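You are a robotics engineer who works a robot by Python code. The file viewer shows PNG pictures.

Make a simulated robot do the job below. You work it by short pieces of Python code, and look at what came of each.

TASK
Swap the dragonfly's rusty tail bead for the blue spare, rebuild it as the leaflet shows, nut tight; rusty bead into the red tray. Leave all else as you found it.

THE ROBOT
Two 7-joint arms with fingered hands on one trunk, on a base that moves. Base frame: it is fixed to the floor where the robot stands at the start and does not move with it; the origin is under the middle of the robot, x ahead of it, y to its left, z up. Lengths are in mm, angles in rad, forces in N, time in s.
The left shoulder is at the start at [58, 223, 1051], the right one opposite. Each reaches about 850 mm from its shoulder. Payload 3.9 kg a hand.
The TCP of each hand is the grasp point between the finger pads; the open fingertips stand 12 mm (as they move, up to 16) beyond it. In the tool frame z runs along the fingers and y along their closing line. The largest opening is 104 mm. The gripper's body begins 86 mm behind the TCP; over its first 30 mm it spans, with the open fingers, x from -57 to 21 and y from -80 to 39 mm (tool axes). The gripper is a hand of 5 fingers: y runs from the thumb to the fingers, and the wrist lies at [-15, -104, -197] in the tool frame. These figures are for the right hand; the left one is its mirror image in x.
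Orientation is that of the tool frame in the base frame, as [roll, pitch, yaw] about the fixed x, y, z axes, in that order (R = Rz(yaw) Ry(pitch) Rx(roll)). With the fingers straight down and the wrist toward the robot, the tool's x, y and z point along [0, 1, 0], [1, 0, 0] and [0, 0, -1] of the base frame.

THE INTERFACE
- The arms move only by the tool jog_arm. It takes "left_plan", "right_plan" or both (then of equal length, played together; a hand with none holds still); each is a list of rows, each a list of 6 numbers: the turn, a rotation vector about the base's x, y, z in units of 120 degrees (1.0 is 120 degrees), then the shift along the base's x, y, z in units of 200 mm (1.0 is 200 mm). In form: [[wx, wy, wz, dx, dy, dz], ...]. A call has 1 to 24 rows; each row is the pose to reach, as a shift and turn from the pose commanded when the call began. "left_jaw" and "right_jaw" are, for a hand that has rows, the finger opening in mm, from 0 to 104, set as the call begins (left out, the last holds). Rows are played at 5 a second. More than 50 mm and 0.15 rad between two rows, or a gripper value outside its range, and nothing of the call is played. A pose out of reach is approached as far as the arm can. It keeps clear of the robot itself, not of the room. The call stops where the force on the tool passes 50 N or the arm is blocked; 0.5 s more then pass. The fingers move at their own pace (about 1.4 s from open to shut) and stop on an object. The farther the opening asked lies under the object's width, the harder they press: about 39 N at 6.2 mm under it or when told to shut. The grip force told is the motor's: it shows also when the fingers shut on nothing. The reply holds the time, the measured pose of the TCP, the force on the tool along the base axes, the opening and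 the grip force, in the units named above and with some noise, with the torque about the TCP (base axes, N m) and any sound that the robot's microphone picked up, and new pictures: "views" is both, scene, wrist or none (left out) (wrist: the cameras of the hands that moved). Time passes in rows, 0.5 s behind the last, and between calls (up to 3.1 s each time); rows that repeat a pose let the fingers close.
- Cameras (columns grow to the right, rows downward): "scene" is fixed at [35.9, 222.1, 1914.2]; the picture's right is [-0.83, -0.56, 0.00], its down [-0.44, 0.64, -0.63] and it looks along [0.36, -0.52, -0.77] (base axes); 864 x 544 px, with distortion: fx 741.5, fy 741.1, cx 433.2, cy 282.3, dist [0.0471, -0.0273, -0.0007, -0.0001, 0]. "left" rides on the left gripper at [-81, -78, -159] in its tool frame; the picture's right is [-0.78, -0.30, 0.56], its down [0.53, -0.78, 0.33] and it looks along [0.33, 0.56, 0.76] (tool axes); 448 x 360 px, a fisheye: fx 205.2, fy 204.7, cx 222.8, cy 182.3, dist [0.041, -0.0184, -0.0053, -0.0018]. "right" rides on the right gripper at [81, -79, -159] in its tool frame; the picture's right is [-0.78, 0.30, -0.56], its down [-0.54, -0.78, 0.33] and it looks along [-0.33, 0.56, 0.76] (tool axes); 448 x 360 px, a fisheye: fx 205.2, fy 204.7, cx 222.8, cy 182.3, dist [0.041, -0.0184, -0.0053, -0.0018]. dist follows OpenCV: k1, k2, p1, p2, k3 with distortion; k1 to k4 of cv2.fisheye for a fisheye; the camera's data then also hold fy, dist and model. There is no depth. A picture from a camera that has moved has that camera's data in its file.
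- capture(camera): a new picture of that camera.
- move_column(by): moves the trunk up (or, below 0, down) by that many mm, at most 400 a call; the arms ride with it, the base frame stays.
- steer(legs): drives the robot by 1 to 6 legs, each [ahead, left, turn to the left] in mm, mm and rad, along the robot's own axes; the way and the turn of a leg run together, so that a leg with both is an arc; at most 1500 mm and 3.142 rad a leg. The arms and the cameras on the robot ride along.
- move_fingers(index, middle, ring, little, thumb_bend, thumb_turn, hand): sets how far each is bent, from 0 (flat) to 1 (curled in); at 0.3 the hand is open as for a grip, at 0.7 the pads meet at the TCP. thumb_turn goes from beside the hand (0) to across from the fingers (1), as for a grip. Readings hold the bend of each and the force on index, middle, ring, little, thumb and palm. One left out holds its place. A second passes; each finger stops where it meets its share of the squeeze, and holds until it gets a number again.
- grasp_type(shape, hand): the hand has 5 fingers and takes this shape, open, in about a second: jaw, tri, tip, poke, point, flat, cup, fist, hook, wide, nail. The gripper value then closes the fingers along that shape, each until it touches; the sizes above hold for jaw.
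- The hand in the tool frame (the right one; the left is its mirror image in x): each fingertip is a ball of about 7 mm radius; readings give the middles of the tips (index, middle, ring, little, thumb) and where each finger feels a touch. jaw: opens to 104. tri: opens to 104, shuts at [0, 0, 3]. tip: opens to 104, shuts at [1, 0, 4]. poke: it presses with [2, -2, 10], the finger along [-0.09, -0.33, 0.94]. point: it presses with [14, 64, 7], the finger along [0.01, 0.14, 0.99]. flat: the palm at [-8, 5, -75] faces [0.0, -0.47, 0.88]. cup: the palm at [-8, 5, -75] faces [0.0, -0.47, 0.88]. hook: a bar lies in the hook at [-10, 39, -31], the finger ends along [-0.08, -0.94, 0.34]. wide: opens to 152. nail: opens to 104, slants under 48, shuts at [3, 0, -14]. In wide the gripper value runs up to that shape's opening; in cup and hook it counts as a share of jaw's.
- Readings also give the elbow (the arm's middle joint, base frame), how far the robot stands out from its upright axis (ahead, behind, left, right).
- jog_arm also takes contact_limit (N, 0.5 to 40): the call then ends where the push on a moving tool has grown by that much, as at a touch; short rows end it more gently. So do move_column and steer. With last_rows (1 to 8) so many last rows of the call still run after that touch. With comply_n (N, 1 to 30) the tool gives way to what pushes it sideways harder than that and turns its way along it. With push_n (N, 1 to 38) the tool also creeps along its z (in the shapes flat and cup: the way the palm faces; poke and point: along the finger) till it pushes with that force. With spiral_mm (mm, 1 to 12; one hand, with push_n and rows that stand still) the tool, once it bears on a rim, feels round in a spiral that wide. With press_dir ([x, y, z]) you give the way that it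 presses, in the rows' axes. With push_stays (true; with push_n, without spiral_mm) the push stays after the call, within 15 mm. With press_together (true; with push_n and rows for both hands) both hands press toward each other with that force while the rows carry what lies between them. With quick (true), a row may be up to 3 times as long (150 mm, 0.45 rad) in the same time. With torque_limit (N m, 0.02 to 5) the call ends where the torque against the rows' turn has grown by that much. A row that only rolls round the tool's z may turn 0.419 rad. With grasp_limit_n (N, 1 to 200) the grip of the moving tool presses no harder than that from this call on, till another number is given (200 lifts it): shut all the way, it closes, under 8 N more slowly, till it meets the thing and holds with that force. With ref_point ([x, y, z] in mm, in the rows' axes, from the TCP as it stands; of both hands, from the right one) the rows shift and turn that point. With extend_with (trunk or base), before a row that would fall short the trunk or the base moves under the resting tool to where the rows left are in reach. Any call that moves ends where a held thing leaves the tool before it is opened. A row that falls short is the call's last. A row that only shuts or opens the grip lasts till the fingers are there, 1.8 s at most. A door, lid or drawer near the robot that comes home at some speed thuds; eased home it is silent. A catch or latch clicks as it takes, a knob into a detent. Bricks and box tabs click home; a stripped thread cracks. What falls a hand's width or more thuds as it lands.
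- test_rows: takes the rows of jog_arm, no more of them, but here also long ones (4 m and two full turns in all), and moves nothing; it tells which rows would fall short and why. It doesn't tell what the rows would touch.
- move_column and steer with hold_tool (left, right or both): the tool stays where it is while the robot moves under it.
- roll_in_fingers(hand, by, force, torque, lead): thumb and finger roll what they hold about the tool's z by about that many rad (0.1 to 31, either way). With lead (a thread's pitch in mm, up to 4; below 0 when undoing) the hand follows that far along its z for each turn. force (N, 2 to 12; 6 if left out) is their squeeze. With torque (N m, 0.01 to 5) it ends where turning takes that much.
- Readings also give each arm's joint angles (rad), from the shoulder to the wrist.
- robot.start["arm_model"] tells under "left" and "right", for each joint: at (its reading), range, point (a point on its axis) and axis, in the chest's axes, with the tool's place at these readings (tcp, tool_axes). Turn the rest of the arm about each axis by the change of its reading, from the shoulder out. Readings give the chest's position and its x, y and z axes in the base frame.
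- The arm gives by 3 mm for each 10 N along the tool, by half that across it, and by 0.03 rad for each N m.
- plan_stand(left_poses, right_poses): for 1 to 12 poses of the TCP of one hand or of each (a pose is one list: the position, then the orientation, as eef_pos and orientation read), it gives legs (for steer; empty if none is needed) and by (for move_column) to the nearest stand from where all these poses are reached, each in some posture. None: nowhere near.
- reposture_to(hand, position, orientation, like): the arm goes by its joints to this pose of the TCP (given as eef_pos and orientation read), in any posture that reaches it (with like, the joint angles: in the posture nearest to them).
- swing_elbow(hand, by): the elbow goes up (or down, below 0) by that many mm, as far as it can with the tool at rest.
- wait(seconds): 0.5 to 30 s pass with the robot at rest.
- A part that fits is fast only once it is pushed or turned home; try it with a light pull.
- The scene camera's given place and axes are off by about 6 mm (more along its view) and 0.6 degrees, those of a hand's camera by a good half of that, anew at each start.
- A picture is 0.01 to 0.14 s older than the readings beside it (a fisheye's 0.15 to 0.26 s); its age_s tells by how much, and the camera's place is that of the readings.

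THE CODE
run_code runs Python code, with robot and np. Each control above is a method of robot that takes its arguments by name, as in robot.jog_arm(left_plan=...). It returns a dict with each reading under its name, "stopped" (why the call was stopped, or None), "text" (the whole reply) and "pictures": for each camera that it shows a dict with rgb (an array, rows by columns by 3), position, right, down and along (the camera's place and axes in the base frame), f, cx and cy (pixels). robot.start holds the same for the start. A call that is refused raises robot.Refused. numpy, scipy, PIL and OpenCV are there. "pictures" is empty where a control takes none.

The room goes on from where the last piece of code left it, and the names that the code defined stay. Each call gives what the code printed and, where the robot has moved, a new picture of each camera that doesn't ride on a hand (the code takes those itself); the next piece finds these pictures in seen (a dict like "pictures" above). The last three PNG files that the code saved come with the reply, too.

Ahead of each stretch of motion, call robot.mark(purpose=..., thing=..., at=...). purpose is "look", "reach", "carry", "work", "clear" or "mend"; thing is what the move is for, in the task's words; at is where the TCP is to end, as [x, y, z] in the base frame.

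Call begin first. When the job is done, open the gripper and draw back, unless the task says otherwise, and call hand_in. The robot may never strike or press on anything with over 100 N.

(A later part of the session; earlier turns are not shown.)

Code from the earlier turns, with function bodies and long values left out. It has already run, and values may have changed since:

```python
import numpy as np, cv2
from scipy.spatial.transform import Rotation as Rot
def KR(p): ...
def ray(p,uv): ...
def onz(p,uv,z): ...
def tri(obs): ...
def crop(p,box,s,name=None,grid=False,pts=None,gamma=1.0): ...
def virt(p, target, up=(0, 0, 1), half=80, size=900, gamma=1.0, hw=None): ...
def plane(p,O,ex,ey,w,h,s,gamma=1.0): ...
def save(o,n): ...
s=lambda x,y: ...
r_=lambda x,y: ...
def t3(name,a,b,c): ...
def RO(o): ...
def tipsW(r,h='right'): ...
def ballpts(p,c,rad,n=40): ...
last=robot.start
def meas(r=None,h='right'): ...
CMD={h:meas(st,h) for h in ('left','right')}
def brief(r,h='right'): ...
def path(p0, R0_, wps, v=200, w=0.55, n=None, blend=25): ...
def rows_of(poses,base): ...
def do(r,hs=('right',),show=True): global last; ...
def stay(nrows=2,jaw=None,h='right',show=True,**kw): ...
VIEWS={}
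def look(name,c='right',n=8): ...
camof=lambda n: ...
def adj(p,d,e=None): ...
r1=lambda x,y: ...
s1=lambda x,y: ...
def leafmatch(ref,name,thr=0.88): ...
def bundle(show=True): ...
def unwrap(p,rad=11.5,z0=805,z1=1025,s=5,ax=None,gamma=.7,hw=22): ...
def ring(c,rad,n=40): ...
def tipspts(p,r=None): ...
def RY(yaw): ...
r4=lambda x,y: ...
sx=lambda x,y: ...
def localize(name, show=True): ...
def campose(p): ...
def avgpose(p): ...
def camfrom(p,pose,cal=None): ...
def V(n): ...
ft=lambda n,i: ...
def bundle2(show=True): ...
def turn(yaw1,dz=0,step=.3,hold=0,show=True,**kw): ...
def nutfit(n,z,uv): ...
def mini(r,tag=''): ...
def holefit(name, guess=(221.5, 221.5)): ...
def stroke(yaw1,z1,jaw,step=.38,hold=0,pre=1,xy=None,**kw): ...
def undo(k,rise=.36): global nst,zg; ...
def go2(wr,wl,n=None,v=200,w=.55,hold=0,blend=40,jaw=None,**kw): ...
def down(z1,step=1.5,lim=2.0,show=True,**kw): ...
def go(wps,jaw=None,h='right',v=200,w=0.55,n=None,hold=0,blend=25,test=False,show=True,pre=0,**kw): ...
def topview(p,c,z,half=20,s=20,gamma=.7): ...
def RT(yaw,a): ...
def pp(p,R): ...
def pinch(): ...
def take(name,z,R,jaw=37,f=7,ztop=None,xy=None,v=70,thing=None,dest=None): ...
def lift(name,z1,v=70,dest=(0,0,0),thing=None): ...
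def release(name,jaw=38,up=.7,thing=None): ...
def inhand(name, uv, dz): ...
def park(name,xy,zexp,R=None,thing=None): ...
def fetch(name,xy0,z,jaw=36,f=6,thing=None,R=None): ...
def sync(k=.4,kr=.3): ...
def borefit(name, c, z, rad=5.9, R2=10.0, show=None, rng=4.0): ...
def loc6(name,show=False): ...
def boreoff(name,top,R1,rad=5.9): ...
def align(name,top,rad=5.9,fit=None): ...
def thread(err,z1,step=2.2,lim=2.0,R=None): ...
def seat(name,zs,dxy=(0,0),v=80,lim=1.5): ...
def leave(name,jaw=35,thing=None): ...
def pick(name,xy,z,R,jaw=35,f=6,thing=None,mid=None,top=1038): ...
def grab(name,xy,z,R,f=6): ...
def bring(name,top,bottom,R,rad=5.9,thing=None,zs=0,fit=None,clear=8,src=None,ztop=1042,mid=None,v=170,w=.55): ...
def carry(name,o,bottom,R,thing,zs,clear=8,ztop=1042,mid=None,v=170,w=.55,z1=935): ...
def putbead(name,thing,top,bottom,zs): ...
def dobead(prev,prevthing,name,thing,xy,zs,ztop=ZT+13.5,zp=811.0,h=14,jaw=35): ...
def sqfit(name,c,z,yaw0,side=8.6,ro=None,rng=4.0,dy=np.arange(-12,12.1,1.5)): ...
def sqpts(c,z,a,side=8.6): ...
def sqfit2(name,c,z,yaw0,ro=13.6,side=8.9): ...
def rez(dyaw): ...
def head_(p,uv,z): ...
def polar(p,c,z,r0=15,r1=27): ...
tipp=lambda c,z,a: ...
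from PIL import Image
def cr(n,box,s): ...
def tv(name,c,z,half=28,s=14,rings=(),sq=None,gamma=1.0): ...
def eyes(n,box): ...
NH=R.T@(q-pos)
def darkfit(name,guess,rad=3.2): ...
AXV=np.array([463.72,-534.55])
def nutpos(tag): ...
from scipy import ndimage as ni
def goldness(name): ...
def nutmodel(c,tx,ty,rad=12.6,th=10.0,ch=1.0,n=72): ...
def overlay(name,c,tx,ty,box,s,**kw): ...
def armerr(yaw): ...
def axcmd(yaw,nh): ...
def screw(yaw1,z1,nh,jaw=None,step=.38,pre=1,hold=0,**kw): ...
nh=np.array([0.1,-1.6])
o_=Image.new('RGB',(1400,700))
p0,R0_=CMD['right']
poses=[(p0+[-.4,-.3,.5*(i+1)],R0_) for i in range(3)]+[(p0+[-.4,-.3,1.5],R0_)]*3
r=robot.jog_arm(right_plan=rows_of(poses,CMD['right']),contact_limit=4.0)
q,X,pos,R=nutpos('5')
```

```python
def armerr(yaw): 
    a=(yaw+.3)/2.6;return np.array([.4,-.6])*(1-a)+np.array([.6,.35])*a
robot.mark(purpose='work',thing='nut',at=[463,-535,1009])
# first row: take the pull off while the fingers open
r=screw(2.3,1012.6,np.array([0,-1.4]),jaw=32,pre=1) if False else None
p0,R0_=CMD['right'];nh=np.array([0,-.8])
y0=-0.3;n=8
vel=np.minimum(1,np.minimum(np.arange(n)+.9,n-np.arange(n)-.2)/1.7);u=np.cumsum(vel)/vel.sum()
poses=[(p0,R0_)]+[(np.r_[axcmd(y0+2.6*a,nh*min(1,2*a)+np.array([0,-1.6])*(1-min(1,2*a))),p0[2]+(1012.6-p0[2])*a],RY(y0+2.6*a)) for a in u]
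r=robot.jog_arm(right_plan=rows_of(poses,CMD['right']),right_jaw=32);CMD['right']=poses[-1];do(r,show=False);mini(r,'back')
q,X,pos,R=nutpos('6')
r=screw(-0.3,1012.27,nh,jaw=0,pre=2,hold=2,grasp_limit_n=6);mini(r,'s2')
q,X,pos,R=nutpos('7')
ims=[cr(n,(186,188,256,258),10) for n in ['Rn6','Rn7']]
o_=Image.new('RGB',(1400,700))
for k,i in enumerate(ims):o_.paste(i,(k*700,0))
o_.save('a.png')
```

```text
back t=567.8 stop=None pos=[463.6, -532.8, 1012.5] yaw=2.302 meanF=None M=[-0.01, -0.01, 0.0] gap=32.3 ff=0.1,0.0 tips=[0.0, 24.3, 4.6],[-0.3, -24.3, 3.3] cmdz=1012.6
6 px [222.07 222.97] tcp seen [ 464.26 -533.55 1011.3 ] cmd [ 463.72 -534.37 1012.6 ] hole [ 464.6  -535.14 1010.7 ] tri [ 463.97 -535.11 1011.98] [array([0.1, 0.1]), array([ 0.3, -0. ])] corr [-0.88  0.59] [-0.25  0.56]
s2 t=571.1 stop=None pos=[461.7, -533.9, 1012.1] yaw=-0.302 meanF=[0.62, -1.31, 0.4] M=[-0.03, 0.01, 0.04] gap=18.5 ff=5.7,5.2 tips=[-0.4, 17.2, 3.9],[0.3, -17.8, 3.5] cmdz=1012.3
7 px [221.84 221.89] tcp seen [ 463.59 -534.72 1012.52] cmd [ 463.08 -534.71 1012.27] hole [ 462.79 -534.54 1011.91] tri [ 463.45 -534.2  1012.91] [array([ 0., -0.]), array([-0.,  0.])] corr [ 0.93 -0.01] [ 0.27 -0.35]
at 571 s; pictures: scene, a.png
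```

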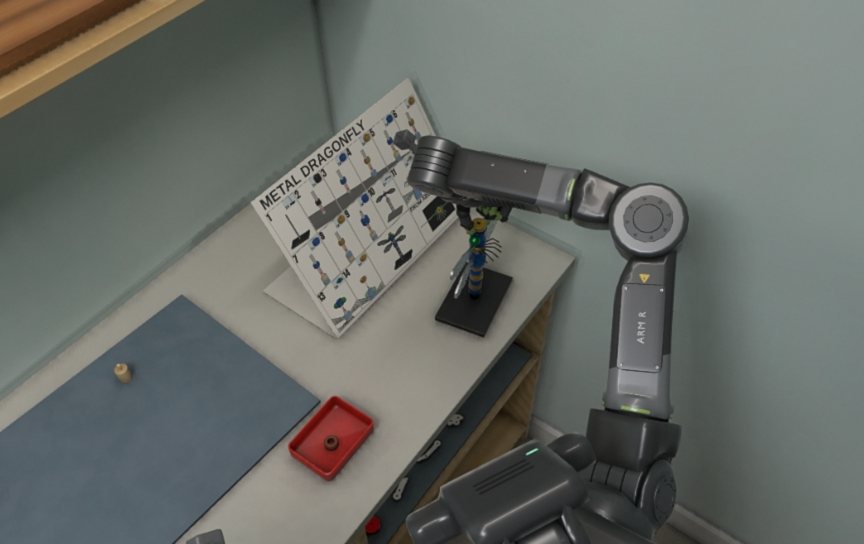

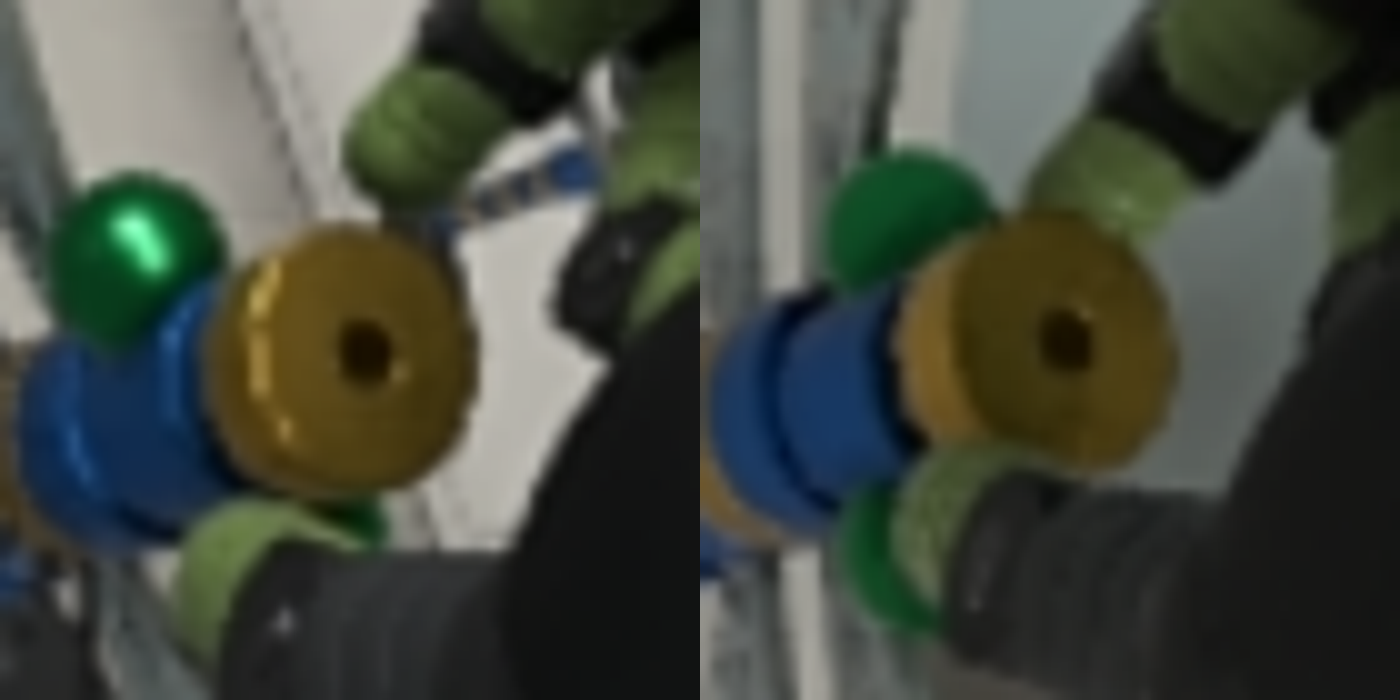

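```python
K=2;TOPS={1:1013.4,2:X[2]}
def cycle(k,hold=2,**kw):
    z=max(1012.6-.33*(k-2),1008.6)
    r=screw(2.3,z,nh,jaw=32,pre=1)
    assert not r['stopped'],r['text']
    r=screw(-0.3,max(z-.33,1008.3),nh,jaw=0,pre=1,hold=hold,grasp_limit_n=6,**kw);mini(r,'s%d'%k)
    q,X,pos,R=nutpos('k%d'%k);TOPS[k]=X[2]
    return r,X
for k in range(3,9):
    r,X=cycle(k);K=k
    if r['stopped'] or abs(r['right_moment'][2])>.085 or np.linalg.norm(r['right_mean force'])>4.5 or np.linalg.norm(X[:2]-AXV)>1.5: print('break');break
print({k:round(float(v),2) for k,v in TOPS.items()})
crop(V('Rnk%d'%K),(180,188,256,258),10,'a.png')
```

```text
s3 t=576.9 stop=None pos=[463.7, -534.5, 1011.7] yaw=-0.303 meanF=[0.12, -2.65, -0.14] M=[-0.02, 0.0, 0.01] gap=19.7 ff=6.9,4.7 tips=[-0.2, 17.7, 3.8],[0.2, -17.8, 3.3] cmdz=1011.9
k3 px [222.1  222.01] tcp seen [ 463.76 -534.85 1012.01] cmd [ 463.08 -534.71 1011.94] hole [ 462.67 -534.61 1011.41] tri [ 463.43 -534.27 1012.61] [array([-0.,  0.]), array([ 0., -0.])] corr [1.05 0.06] [ 0.29 -0.28]
s4 t=583.8 stop=None pos=[463.4, -534.3, 1010.6] yaw=-0.304 meanF=[-1.58, 1.18, -0.26] M=[0.01, 0.0, 0.03] gap=21.6 ff=4.5,4.7 tips=[-0.4, 16.8, 3.7],[-0.9, -17.8, 3.6] cmdz=1011.6
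k4 px [222.05 221.81] tcp seen [ 463.63 -534.99 1011.28] cmd [ 463.08 -534.71 1011.61] hole [ 462.6  -534.91 1010.68] tri [ 463.31 -534.56 1011.75] [array([ 0., -0.]), array([-0.,  0.])] corr [1.12 0.36] [0.41 0.01]
s5 t=590.1 stop=None pos=[462.5, -533.6, 1010.5] yaw=-0.304 meanF=[-0.6, 0.04, 0.15] M=[-0.03, 0.0, 0.04] gap=20.9 ff=4.9,4.7 tips=[-0.8, 16.2, 4.6],[0.0, -18.6, 2.9] cmdz=1011.3
k5 px [222.09 222.57] tcp seen [ 463.56 -535.46 1010.84] cmd [ 463.08 -534.71 1011.28] hole [ 462.45 -534.68 1010.24] tri [ 463.33 -534.31 1011.7 ] [array([-0.,  0.]), array([ 0.1, -0.1])] corr [1.27 0.13] [ 0.39 -0.24]
s6 t=596.5 stop=None pos=[463.4, -534.7, 1010.5] yaw=-0.299 meanF=[-0.95, 0.42, 0.13] M=[0.04, -0.03, 0.06] gap=22.2 ff=4.6,4.4 tips=[0.5, 17.2, 3.3],[1.2, -17.7, 3.3] cmdz=1010.9
k6 px [222.08 221.8 ] tcp seen [ 463.68 -534.94 1010.93] cmd [ 463.08 -534.71 1010.95] hole [ 462.62 -534.89 1010.33] tri [ 463.32 -534.52 1011.35] [array([ 0., -0.]), array([-0.,  0.])] corr [1.1  0.34] [ 0.4  -0.03]
s7 t=602.7 stop=None pos=[462.9, -533.4, 1009.7] yaw=-0.3 meanF=[-1.43, 0.53, -0.12] M=[-0.03, -0.01, 0.03] gap=22.5 ff=4.1,4.4 tips=[0.2, 17.1, 2.8],[0.8, -18.1, 3.0] cmdz=1010.6
k7 px [221.21 221.29] tcp seen [ 462.71 -534.51 1010.57] cmd [ 463.08 -534.71 1010.62] hole [ 462.66 -534.76 1009.96] tri [ 463.42 -534.37 1011.13] [array([ 0., -0.]), array([-0.,  0.])] corr [1.06 0.21] [ 0.3  -0.18]
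s8 t=609.1 stop=None pos=[463.1, -534.5, 1008.6] yaw=-0.299 meanF=[0.65, -0.91, 0.13] M=[-0.01, 0.0, 0.05] gap=21.5 ff=4.7,4.5 tips=[1.2, 15.3, 4.9],[0.4, -18.7, 3.1] cmdz=1010.3
k8 px [222.27 222.8 ] tcp seen [ 463.41 -535.64 1009.58] cmd [ 463.08 -534.71 1010.29] hole [ 462.08 -534.68 1008.97] tri [ 463.23 -534.15 1010.76] [array([-0.,  0.]), array([ 0., -0.])] corr [1.64 0.13] [ 0.49 -0.4 ]
{1: 1013.4, 2: 1012.91, 3: 1012.61, 4: 1011.75, 5: 1011.7, 6: 1011.35, 7: 1011.13, 8: 1010.76}
at 609 s; pictures: scene, a.png
```

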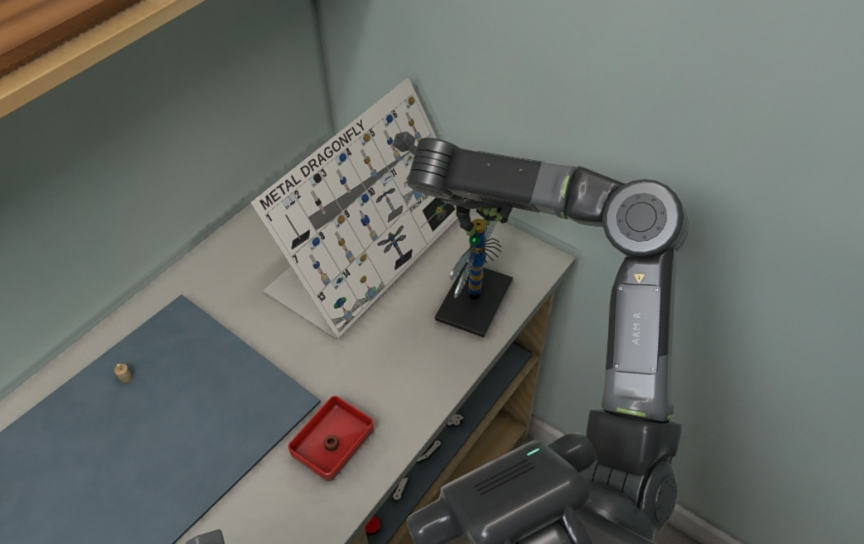

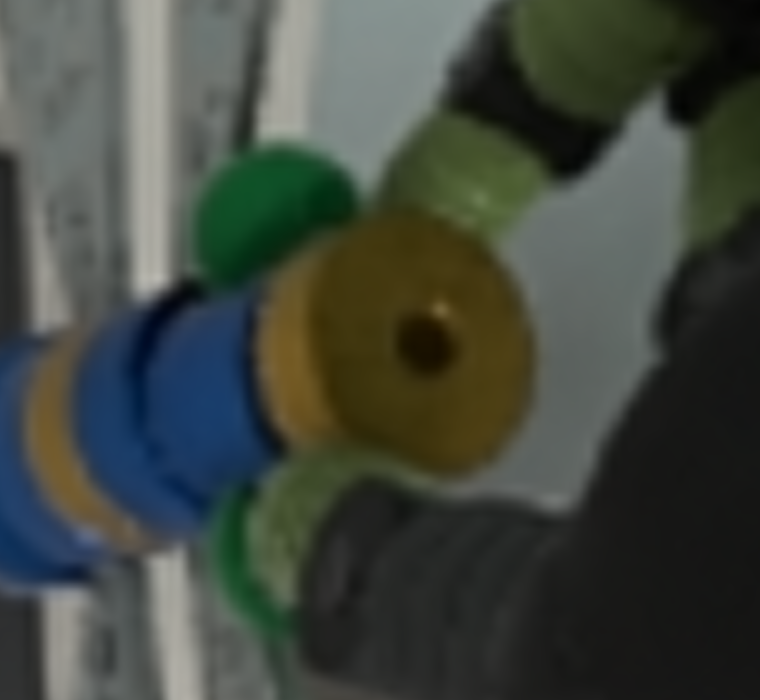

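```python
for k in range(9,12):
    r,X=cycle(k,**({'torque_limit':.07} if k>=11 else {}));K=k
    if r['stopped'] or abs(r['right_moment'][2])>.085 or np.linalg.norm(r['right_mean force'])>4.5 or np.linalg.norm(X[:2]-AXV)>1.5: print('break');break
print({k:round(float(v),2) for k,v in TOPS.items()})
ims=[cr(n,(180,188,256,258),9) for n in ['R14','Rnk%d'%K]]
o_=Image.new('RGB',(1368,630))
for k,i in enumerate(ims):o_.paste(i,(k*684,0))
o_.save('a.png')
```

```text
s9 t=615.5 stop=None pos=[464.3, -534.5, 1010.7] yaw=-0.303 meanF=[-1.41, 0.48, -0.16] M=[0.01, 0.01, 0.05] gap=20.6 ff=4.7,4.7 tips=[0.1, 17.0, 3.4],[-0.9, -18.1, 2.8] cmdz=1010.0
k9 px [221.26 222.47] tcp seen [ 463.64 -535.09 1010.8 ] cmd [ 463.08 -534.71 1009.96] hole [ 463.46 -534.22 1010.2 ] tri [ 463.51 -534.26 1010.41] [array([-0.1,  0. ]), array([ 0.1, -0.1])] corr [ 0.26 -0.33] [ 0.21 -0.29]
s10 t=621.8 stop=None pos=[463.2, -534.0, 1010.3] yaw=-0.306 meanF=[-2.26, -0.29, -0.25] M=[0.01, 0.02, 0.05] gap=21.6 ff=5.4,4.7 tips=[1.3, 16.4, 3.6],[-1.0, -18.0, 3.6] cmdz=1009.6
k10 px [221.3  222.46] tcp seen [ 463.41 -535.16 1010.  ] cmd [ 463.08 -534.71 1009.63] hole [ 463.18 -534.32 1009.4 ] tri [ 463.23 -534.4  1009.66] [array([-0.1,  0.1]), array([ 0.1, -0.2])] corr [ 0.54 -0.23] [ 0.49 -0.15]
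s11 t=628.3 stop=stopped in row 11 (right hand): the torque grew by the amount asked; the commanded pose is now the measured one pos=[463.7, -534.3, 1009.5] yaw=-0.3 meanF=[-1.49, -1.04, 0.09] M=[-0.03, 0.03, 0.07] gap=20.4 ff=6.0,5.2 tips=[-0.5, 16.5, 3.5],[-0.9, -18.2, 3.8] cmdz=1009.5
   >> stopped in row 11 (right hand): the torque grew by the amount asked; the commanded pose is now the measured one
k11 px [221.73 223.14] tcp seen [ 464.21 -535.64 1010.02] cmd [ 463.08 -534.71 1009.5 ] hole [ 463.47 -534.23 1009.42] tri [ 463.34 -534.36 1009.34] [array([-0.1,  0. ]), array([ 0.1, -0.1])] corr [ 0.25 -0.32] [ 0.38 -0.19]
break
{1: 1013.4, 2: 1012.91, 3: 1012.61, 4: 1011.75, 5: 1011.7, 6: 1011.35, 7: 1011.13, 8: 1010.76, 9: 1010.41, 10: 1009.66, 11: 1009.34}
at 628 s; pictures: scene, a.png
```

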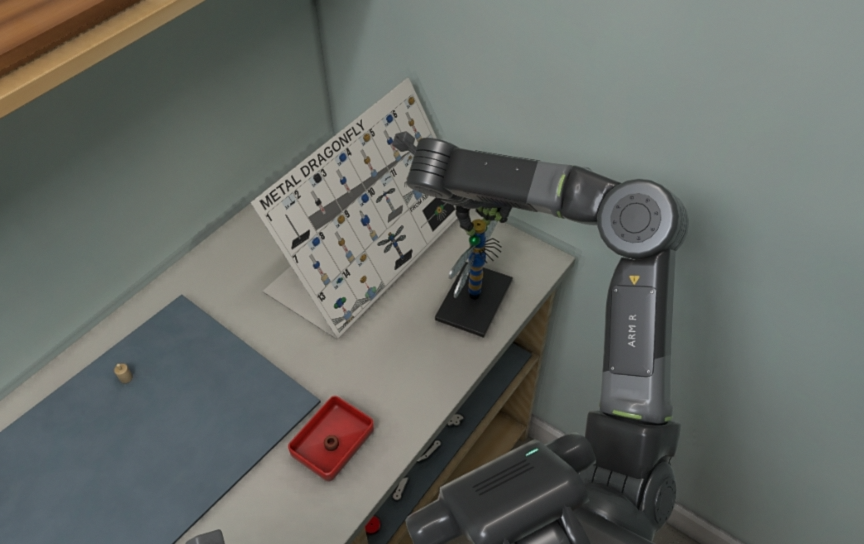

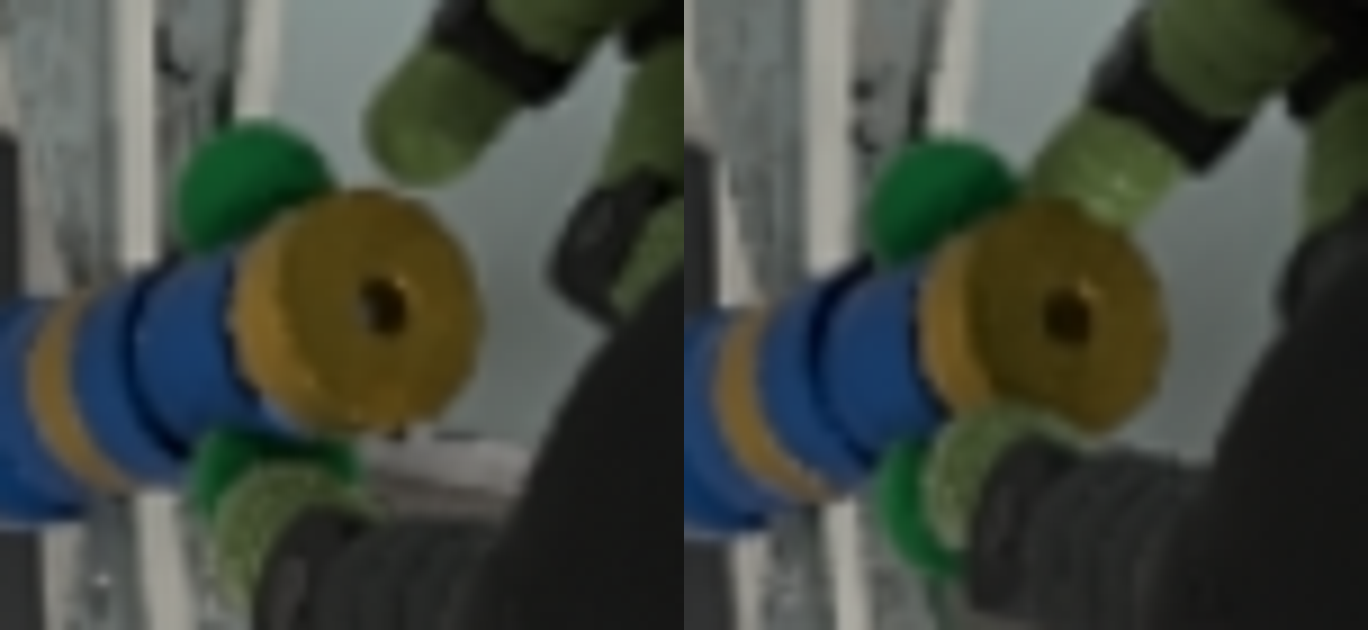

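```python
CMD['right']=meas(last)
r=screw(2.3,1009.0,nh,jaw=32,pre=1,hold=2);mini(r,'back')
q,X,pos,R=nutpos('12o')
def slow(yaw1,step=.1,pre=1,**kw):
    p0,R0_=CMD['right'];y0=Rot.from_matrix(R0_).as_euler('xyz')[2]
    n=int(np.ceil(abs(yaw1-y0)/step));d=p0[:2]-axcmd(y0,nh)
    poses=[(p0,R0_)]*pre+[(np.r_[axcmd(y0+(yaw1-y0)*(i+1)/n,nh)+d,p0[2]],Rot.from_rotvec([0,0,(yaw1-y0)*(i+1)/n]).as_matrix()@R0_) for i in range(n)]
    poses+=[poses[-1]]*2
    r=robot.jog_arm(right_plan=rows_of(poses,CMD['right']),**kw)
    m=meas(r)
    if r['stopped']: CMD['right']=m
    elif 'push_n' in kw: CMD['right']=(np.r_[poses[-1][0][:2],m[0][2]],poses[-1][1])
    else: CMD['right']=poses[-1]
    return do(r,show=False)
names=['R12','R13','R15','Rn12o']
for n in names:
    a=avgpose(VIEWS[n]);print(n,a[0].round(1),round(Rot.from_matrix(a[1]).as_euler('xyz')[2],2),VIEWS[n]['reading']['time_s'])
ims=[cr(n,(190,195,245,250),8) for n in names]
o_=Image.new('RGB',(1760,440))
for k,i in enumerate(ims):o_.paste(i,(k*440,0))
o_.save('a.png')
ims=[cr(n,(460,205,496,241),12) for n in ['S10','S12','S13','Sn12o']]
o_=Image.new('RGB',(1728,432))
for k,i in enumerate(ims):o_.paste(i,(k*432,0))
o_.save('b.png')
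for n in ['S10','S12','S13','Sn12o']: print(n,darkfit(n,(478,223.6)).round(2))
```

```text
back t=630.7 stop=None pos=[464.0, -534.0, 1009.0] yaw=2.3 meanF=[-0.15, -0.1, 0.45] M=[-0.01, -0.01, -0.01] gap=32.1 ff=0.0,0.1 tips=[0.0, 24.2, 3.6],[0.2, -23.9, 2.8] cmdz=1009.0
12o px [220.87 222.25] tcp seen [ 464.79 -533.91 1008.71] cmd [ 463.72 -534.37 1009.  ] hole [ 464.18 -534.41 1008.11] tri [ 463.23 -534.33 1009.44] [array([-0., -0.]), array([-0.,  0.])] corr [-0.46 -0.14] [ 0.49 -0.22]
R12 [ 462.5 -534.  1009.2] 1.73 115.7
R13 [ 463.  -533.3 1008.3] 2.3 117.5
R15 [ 462.6 -534.1 1009.5] 2.3 125.4
Rn12o [ 463.9 -534.  1008.9] 2.3 630.7
S10 [477.99 224.  ]
S12 [478.01 224.  ]
S13 [478.41 224.  ]
Sn12o [477.99 224.18]
at 631 s; pictures: scene, a.png, b.png
```

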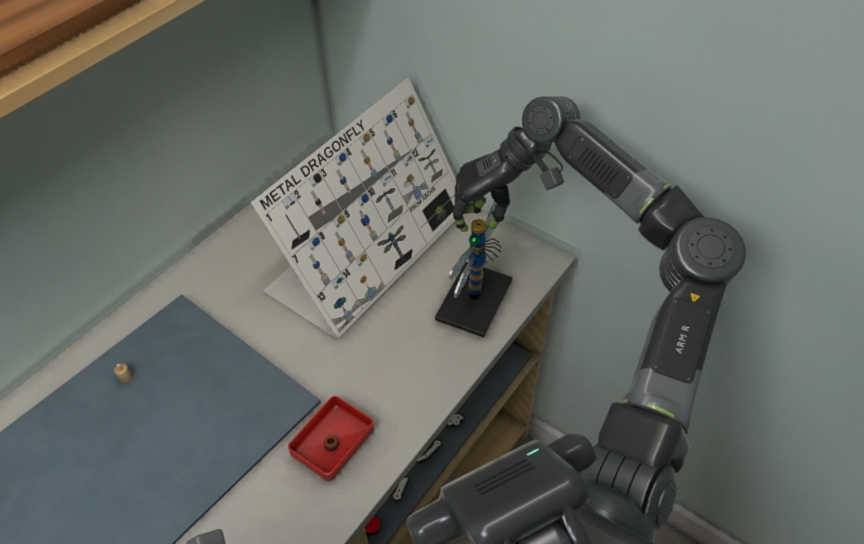

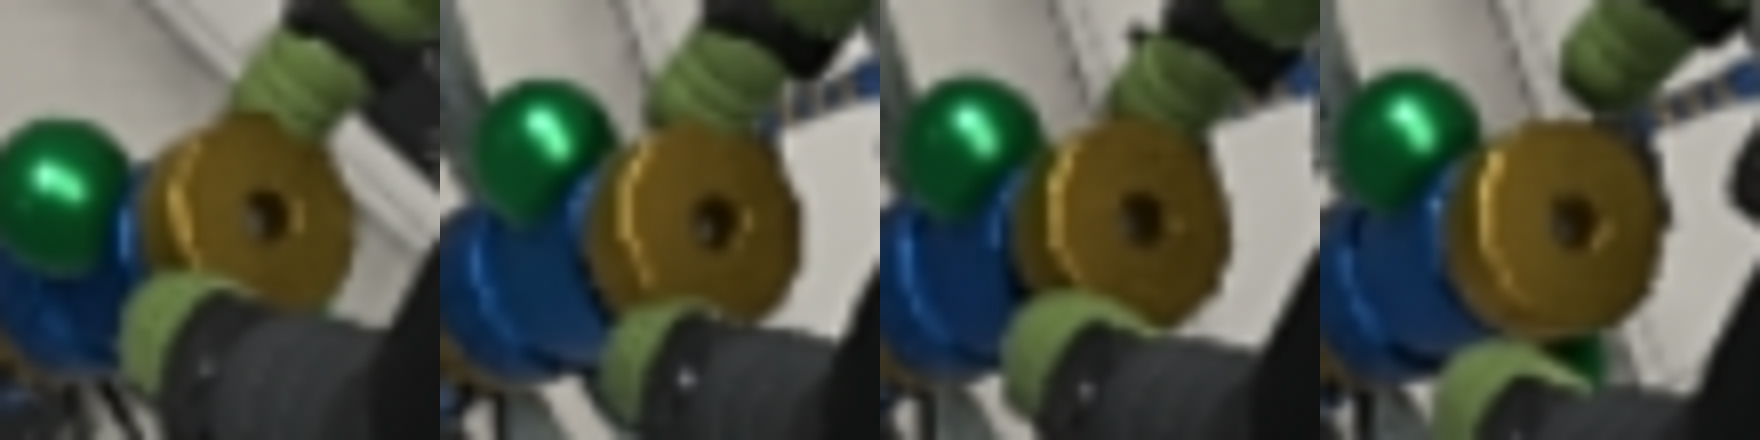

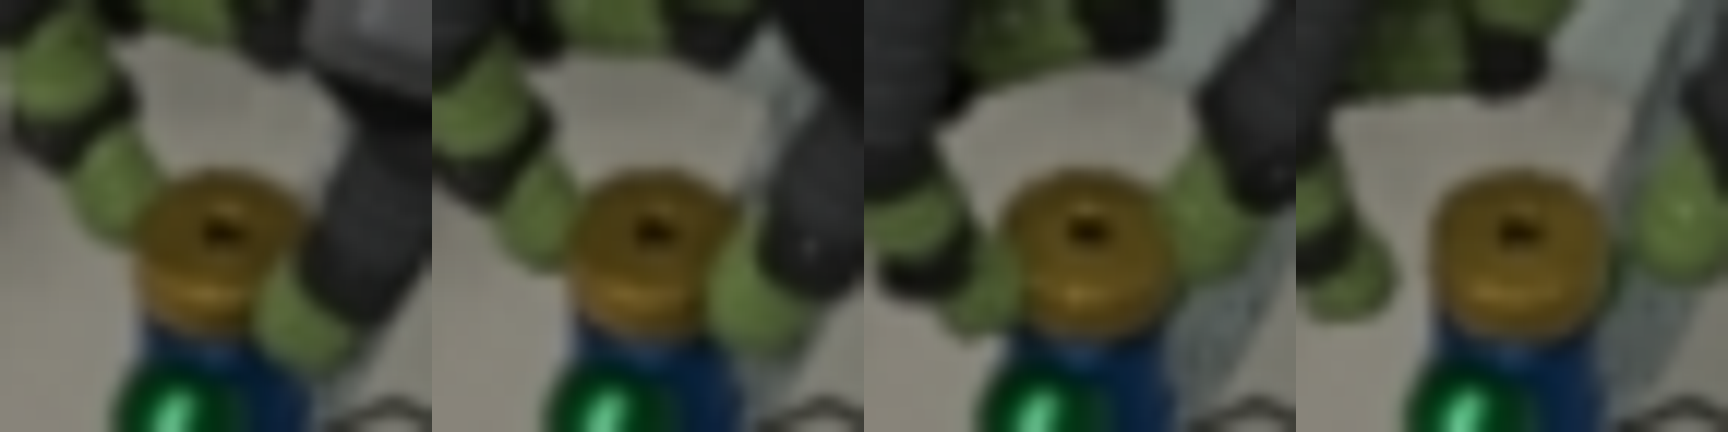

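```python
r=go([(CMD['right'][0]+[-.8,.15,-.2],None)],n=1,hold=0,show=False)
r=stay(2,jaw=0,grasp_limit_n=10,show=False);mini(r,'grip');print(r.get('right_touch'))
r=slow(0.6,step=.1,pre=2,push_n=4,torque_limit=.11);mini(r,'snug');print(r['right_ft_force'],r.get('right_touch'))
q,X,pos,R=nutpos('12')
crop(V('Rn12'),(180,188,256,258),10,'a.png')
```

```text
grip t=633.2 stop=None pos=[463.5, -536.0, 1009.9] yaw=2.298 meanF=[0.16, 0.1, -0.07] M=[0.03, 0.0, 0.0] gap=20.9 ff=9.2,8.6 tips=[-0.6, 16.7, 4.3],[0.3, -17.1, 1.9] cmdz=1008.8
[[-0.2, 12.7, 3.8], None, None, None, [0.7, -10.6, 2.2]]
snug t=636.5 stop=stopped in row 9 (right hand): the torque grew by the amount asked; the commanded pose is now the measured one pos=[462.8, -534.3, 1010.0] yaw=1.675 meanF=None M=[0.02, 0.02, 0.13] gap=21.9 ff=9.7,9.6 tips=[-0.6, 16.7, 4.3],[-0.6, -16.9, 1.9] cmdz=1010.0
   >> stopped in row 9 (right hand): the torque grew by the amount asked; the commanded pose is now the measured one
[0.3, 1.0, 1.7] [[-0.5, 13.0, 2.8], None, None, None, [-0.3, -11.9, 1.6]]
12 px [222.74 221.5 ] tcp seen [ 463.18 -534.72 1007.6 ] cmd [ 462.8 -534.3 1010. ] hole [ 464.22 -536.2  1007.  ] tri [ 465.17 -536.95 1005.62] [array([0.1, 0.1]), array([ 0.1, -0.1])] corr [-0.5   1.65] [-1.45  2.4 ]
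at 637 s; pictures: scene, a.png
```

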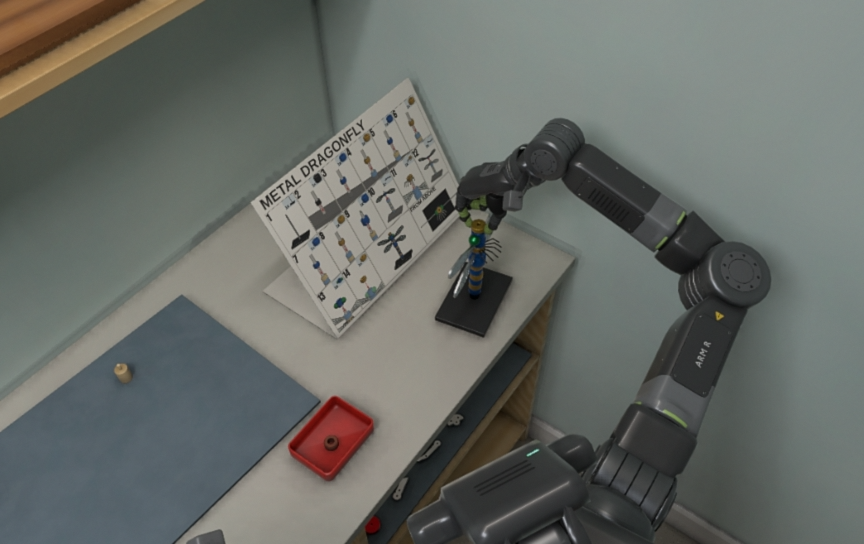

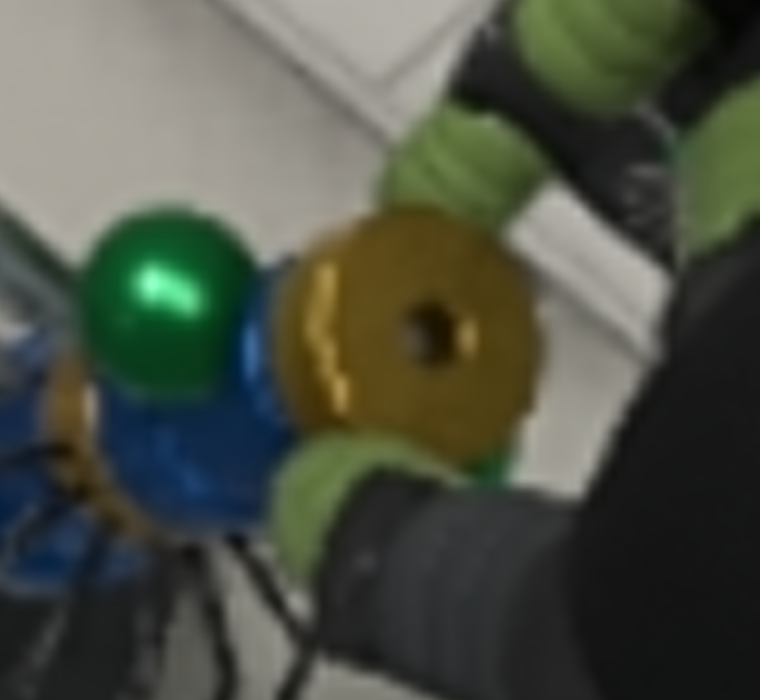

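```python
def basemove(a,b):
    out=[]
    for (u,v) in [(436,318),(484,335),(512,277),(457,296),(452,275)]:
        A=VIEWS[a]['f32'].mean(2)[v-9:v+10,u-9:u+10].astype(np.float32);B=VIEWS[b]['f32'].mean(2)[v-9:v+10,u-9:u+10].astype(np.float32)
        W=np.eye(2,3,dtype=np.float32)
        try:
            _,W=cv2.findTransformECC(A,B,W,cv2.MOTION_TRANSLATION,(3,60,1e-5),None,1);out.append(W[:,2].round(2).tolist())
        except Exception as e: out.append(None)
    return [[round(x,2) for x in o] if o else None for o in out]
print('base shift px',basemove('S19','Sn12o'),basemove('Sn12o','Sn12'))
r=stay(3,jaw=0,grasp_limit_n=26,push_n=7,show=False);mini(r,'firm');print(r['right_ft_force'],r.get('right_touch'))
CMD['right']=(np.r_[CMD['right'][0][:2],meas(r)[0][2]],CMD['right'][1])
```

```text
base shift px [[-0.0, -0.02], [-0.02, 0.02], [-0.5, -0.19], [0.05, -0.07], [-0.55, -0.1]] [[0.01, 0.01], [0.02, -0.02], [0.13, 0.27], [-0.41, -0.02], [-0.32, -0.15]]
firm t=637.3 stop=None pos=[463.5, -534.2, 1007.6] yaw=1.675 meanF=[-0.47, -0.21, 4.17] M=[0.01, 0.01, 0.11] gap=18.8 ff=24.5,24.5 tips=[1.5, 15.6, 3.6],[-0.6, -16.0, 1.8] cmdz=1010.0
[-0.3, -0.3, 5.6] [[0.5, 13.6, 2.7], None, None, None, [-0.1, -10.8, 1.3]]
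at 637 s; pictures: scene
```

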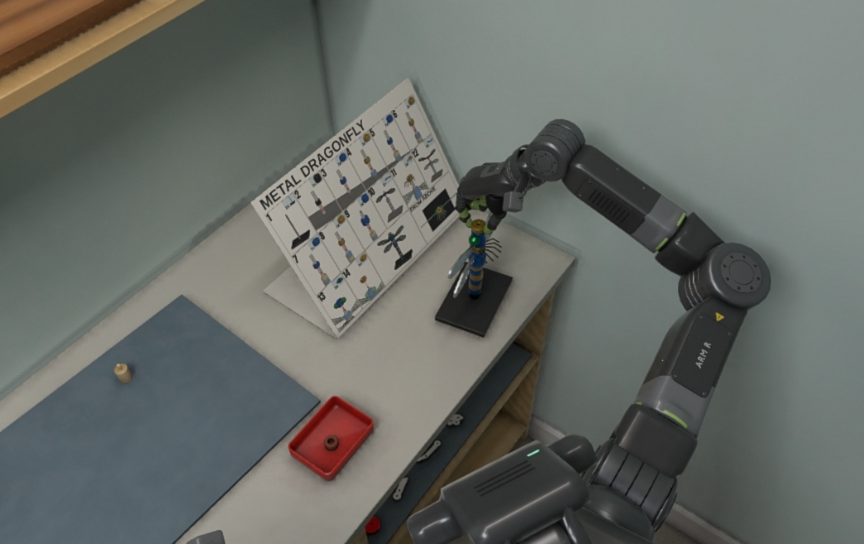

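```python
y0=Rot.from_matrix(CMD['right'][1]).as_euler('xyz')[2]
r=slow(y0-.42,step=.06,pre=1,push_n=7,torque_limit=.21);mini(r,'tight');print(r['right_ft_force'],r.get('right_touch'))
look('Rn13');look('Sn13','scene')
print('base shift px',basemove('Sn12','Sn13'))
ims=[cr(n,(180,188,256,258),9) for n in ['Rn12','Rn13']]
o_=Image.new('RGB',(1368,630))
for k,i in enumerate(ims):o_.paste(i,(k*684,0))
o_.save('a.png')
```

```text
tight t=639.7 stop=None pos=[463.4, -534.0, 1007.3] yaw=1.26 meanF=[-0.37, 0.71, 6.51] M=[0.03, -0.04, 0.17] gap=19.2 ff=26.0,26.5 tips=[1.3, 16.2, 4.3],[-0.6, -16.0, 1.8] cmdz=1007.3
[-0.2, -0.1, 6.5] [[0.6, 13.1, 3.1], None, None, None, [0.0, -11.7, 1.8]]
base shift px [[-0.0, -0.0], [0.11, 0.03], [0.03, 0.01], [-0.16, -0.08], [-0.21, 0.04]]
at 640 s; pictures: scene, a.png
```

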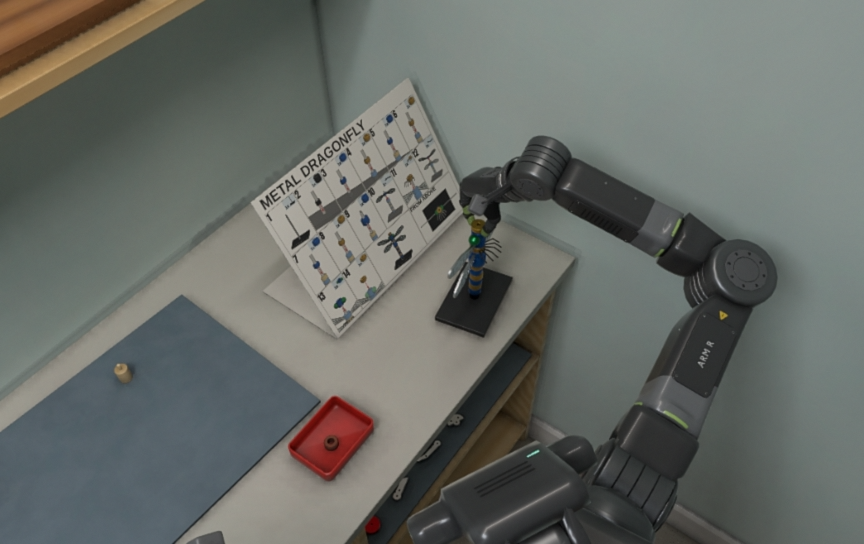

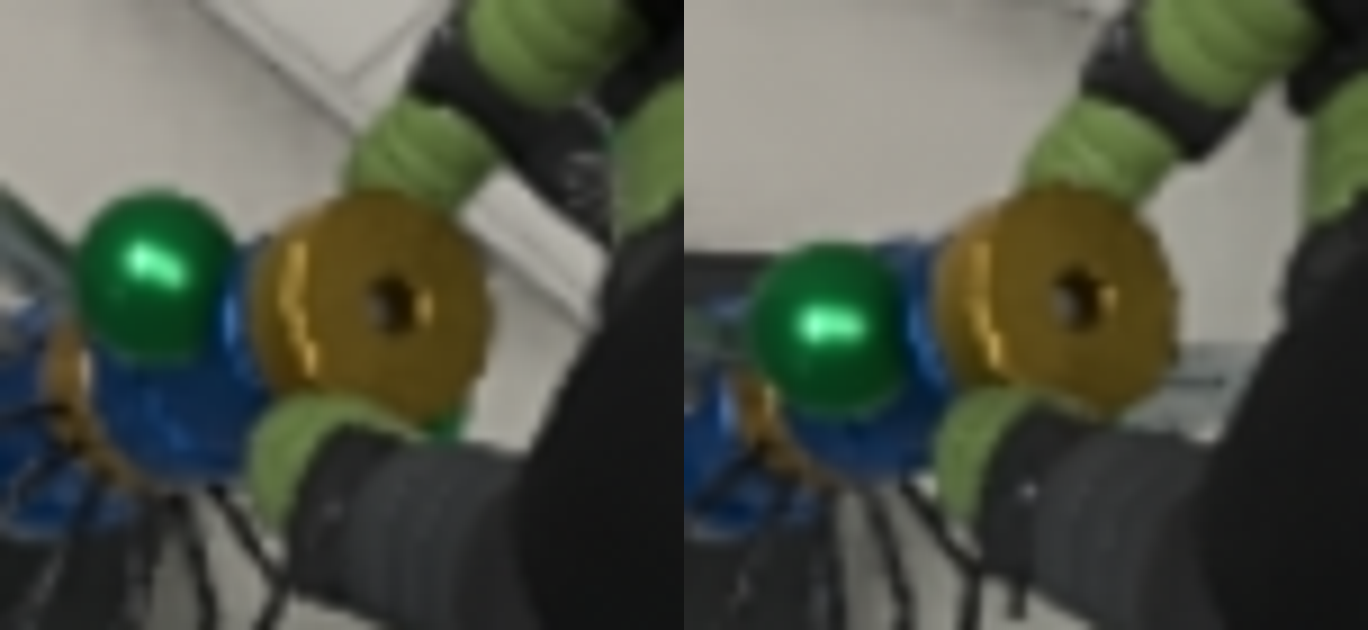

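```python
y0=Rot.from_matrix(CMD['right'][1]).as_euler('xyz')[2]
r=slow(y0-.8,step=.08,pre=1,push_n=7,torque_limit=.15);mini(r,'tight');print(r['right_ft_force'],r.get('right_touch'))
look('Rn14');look('Sn14','scene')
print('base shift px',basemove('Sn12','Sn14'))
ims=[cr(n,(180,188,256,258),9) for n in ['Rn13','Rn14']]
o_=Image.new('RGB',(1368,630))
for k,i in enumerate(ims):o_.paste(i,(k*684,0))
o_.save('a.png')
print(r['text'])
```

```text
tight t=643.3 stop=stopped in row 11 (right hand): the torque grew by the amount asked; the commanded pose is now the measured one pos=[463.2, -534.2, 1007.8] yaw=0.556 meanF=None M=[0.0, -0.03, 0.35] gap=18.6 ff=25.9,28.3 tips=[1.8, 16.9, 2.8],[-0.2, -15.9, 1.7] cmdz=1007.8
   >> stopped in row 11 (right hand): the torque grew by the amount asked; the commanded pose is now the measured one
[-3.0, 0.5, 2.2] [[1.1, 13.2, 3.9], None, None, None, [1.2, -12.2, 2.1]]
base shift px [[-0.02, -0.01], [0.04, 0.01], [0.06, 0.07], [-1.17, -0.02], [-1.07, 0.14]]
time_s: 643.3
left_eef_pos: [418.6, 229.9, 1101.0]
left_orientation: [-3.14, -0.003, 1.569]
left_ft_force: [-0.6, 0.6, -0.4]
left_moment: [0.0, -0.01, -0.03]
left_finger_gap: 103.6
left_gripper_force: 0.0
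left_shape: jaw
left_bend: [0.3, 0.3, 0.3, 0.3, 0.3, 0.97]
left_finger forces: [0.0, 0.1, 0.1, 0.0, 0.0, 0.1]
left_fingertips: [[-6.0, 58.1, 3.9], [11.2, 58.6, 4.3], [27.4, 60.1, 0.0], [42.7, 57.1, -19.9], [-0.5, -59.5, 2.9]]
left_joint angles: [2.3, 1.018, -1.297, 2.061, -1.518, 1.768, -2.1]
left_elbow: [214.2, 494.1, 1149.0]
right_eef_pos: [463.2, -534.2, 1007.8]
right_orientation: [3.132, -0.001, 0.556]
right_ft_force: [-3.0, 0.5, 2.2]
right_moment: [0.0, -0.03, 0.35]
right_finger_gap: 18.6
right_gripper_force: 25.9
right_shape: tip
right_bend: [0.63, 1.0, 1.0, 1.0, 0.62, 1.0]
right_finger forces: [25.9, 0.0, 0.1, 0.0, 28.3, 0.0]
right_fingertips: [[1.8, 16.9, 2.8], [-8.1, -2.3, -58.7], [-24.6, -3.8, -65.1], [-36.6, -5.1, -70.4], [-0.2, -15.9, 1.7]]
right_touch: [[1.1, 13.2, 3.9], -, -, -, [1.2, -12.2, 2.1]]
right_joint angles: [0.059, 2.056, 0.208, 1.751, 1.424, -1.377, 1.339]
right_elbow: [96.9, -508.3, 1199.8]
right joints allow a turn about the tool's z of: [1.92, -2.618]
trunk travel left (down, up): [-172.0, 220.0]
robot x, y, heading: [5.2, -0.7, 0.0]
stands out: [502.0, 426.0, 562.0, 587.0]
chest position: [20.3, -1.4, 1053.1]
chest axes: [[0.9851, -0.0001, -0.172], [0.0002, 1.0, 0.0006], [0.172, -0.0006, 0.9851]]
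stopped in row 11 (right hand): the torque grew by the amount asked; the commanded pose is now the measured one
at 643 s; pictures: scene, a.png
```

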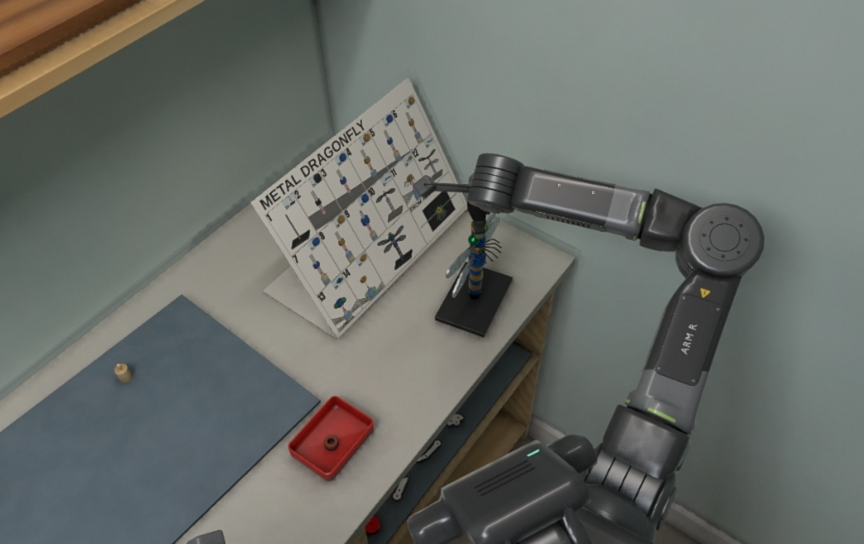

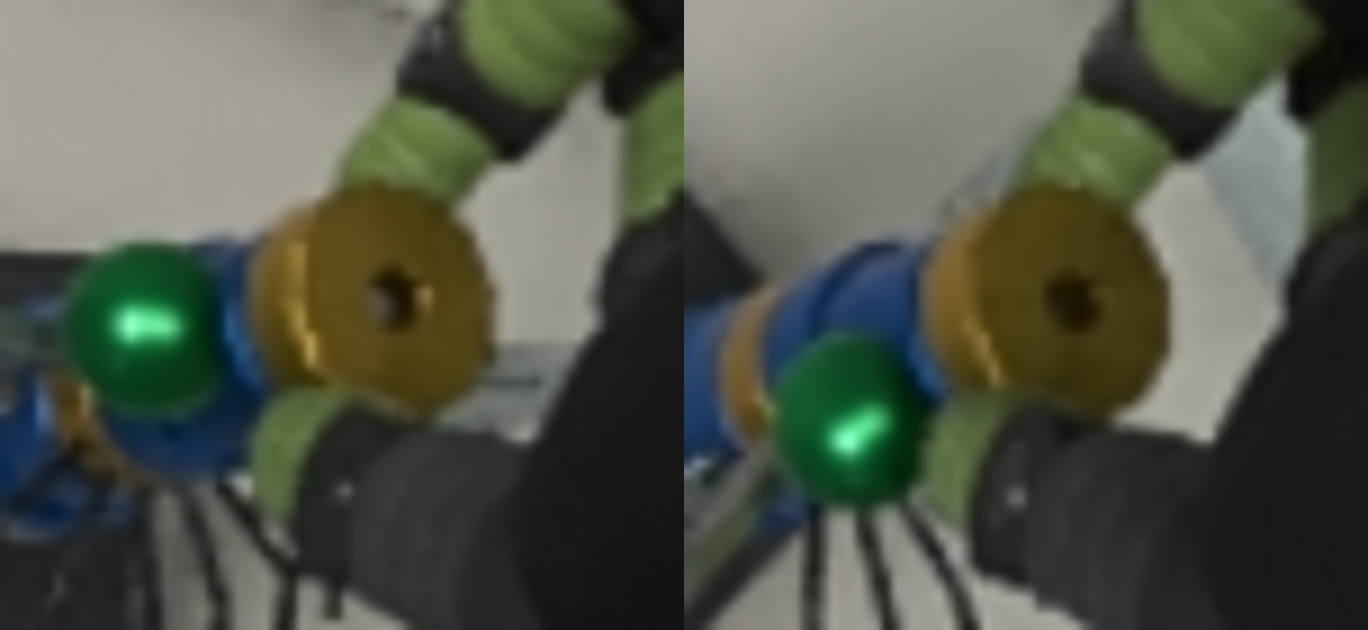

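```python
def eyefit(name,guess):
    im=VIEWS[name]['f32'];g=(im[...,1]-np.maximum(im[...,0],im[...,2]*.8))/(im.sum(2)+20)
    m=(im[...,1]>im[...,0]*1.55+4)&(im[...,1]>im[...,2]*1.1)
    m=ni.binary_fill_holes(m);l,k=ni.label(m);i=l[int(guess[1]),int(guess[0])]
    mm=l==i;return np.array(ni.center_of_mass(mm))[::-1],np.sqrt(mm.sum()/np.pi)
obs=[]
for n,g in [('Rn12o',(201,212)),('Rn12',(197,218)),('Rn13',(196,224)),('Rn14',(198,234)),('Rn1',(197,213)),('Rhead_s',(203,214)),('R20',(206,216))]:
    loc6(n);c_,rp=eyefit(n,g);obs.append((V(n),c_));print(n,c_.round(1),round(rp,1))
c_,rp=eyefit('Sn12o',(474,240));print(c_,rp);obs.append((V('Sn12o'),c_))
E,e=tri(obs);print('eye',E.round(1),e,'radius from axis',np.linalg.norm(E[:2]-AXV).round(1),np.degrees(np.arctan2(*(E[:2]-AXV)[::-1])).round(1))
er=9.7/205*np.linalg.norm(E-V('Rn13')['position']);print('eye radius',er)
E2=np.r_[2*AXV-E[:2],E[2]]
for n in ['Rn12','Rn13','Rn14']:
    pos,R=loc6(n);rd=VIEWS[n]['reading'];tips=np.array(rd['right_fingertips'])[[0,4]]@R.T+pos
    print(n,'tcp',pos.round(1),avgpose(VIEWS[n])[0].round(1),'tips',tips.round(1).tolist(),'clear index/thumb',(np.linalg.norm(tips[0]-E2)-7-er).round(1),(np.linalg.norm(tips[1]-E)-7-er).round(1))
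ims=[cr(n,(440,195,520,305),6) for n in ['S19','Sn12o','Sn13','Sn14']]
o_=Image.new('RGB',(1920,660))
for k,i in enumerate(ims):o_.paste(i,(k*480,0))
o_.save('a.png')
crop(V('Rn14'),(120,130,320,330),5,'b.png')
```

```text
Rn12o [199.5 211.7] 8.1
Rn12 [196.3 218.4] 8.8
Rn13 [195.6 224.3] 9.2
Rn14 [197.8 234.6] 9.0
Rn1 [196.2 214.7] 7.9
Rhead_s [202.9 214.1] 9.7
R20 [205.8 216.6] 9.6
[474.04878049 240.04878049] 5.108953969950291
eye [ 460.9 -518.4  985.4] [array([0.5, 1.2]), array([-0.5, -0. ]), array([-0.2,  0.3]), array([1., 1.]), array([0.9, 0.6]), array([ 0. , -0.4]), array([-0.7, -1.3]), array([-0.4,  0.1])] radius from axis 16.4 99.8
eye radius 9.5607760997218
Rn12 tcp [ 463.2 -534.7 1007.6] [ 462.6 -534.4 1008.6] tips [[479.9, -533.7, 1003.4], [446.4, -537.0, 1005.6]] clear index/thumb 11.6 14.5
Rn13 tcp [ 462.8 -534.2 1007.2] [ 463.3 -534.1 1007.1] tips [[478.7, -537.9, 1003.1], [447.4, -529.9, 1005.3]] clear index/thumb 8.5 10.1
Rn14 tcp [ 463.  -534.5 1007.7] [ 462.9 -534.4 1007.4] tips [[473.5, -548.0, 1005.0], [454.5, -521.1, 1005.8]] clear index/thumb 4.5 5.1
at 643 s; pictures: a.png, b.png
```

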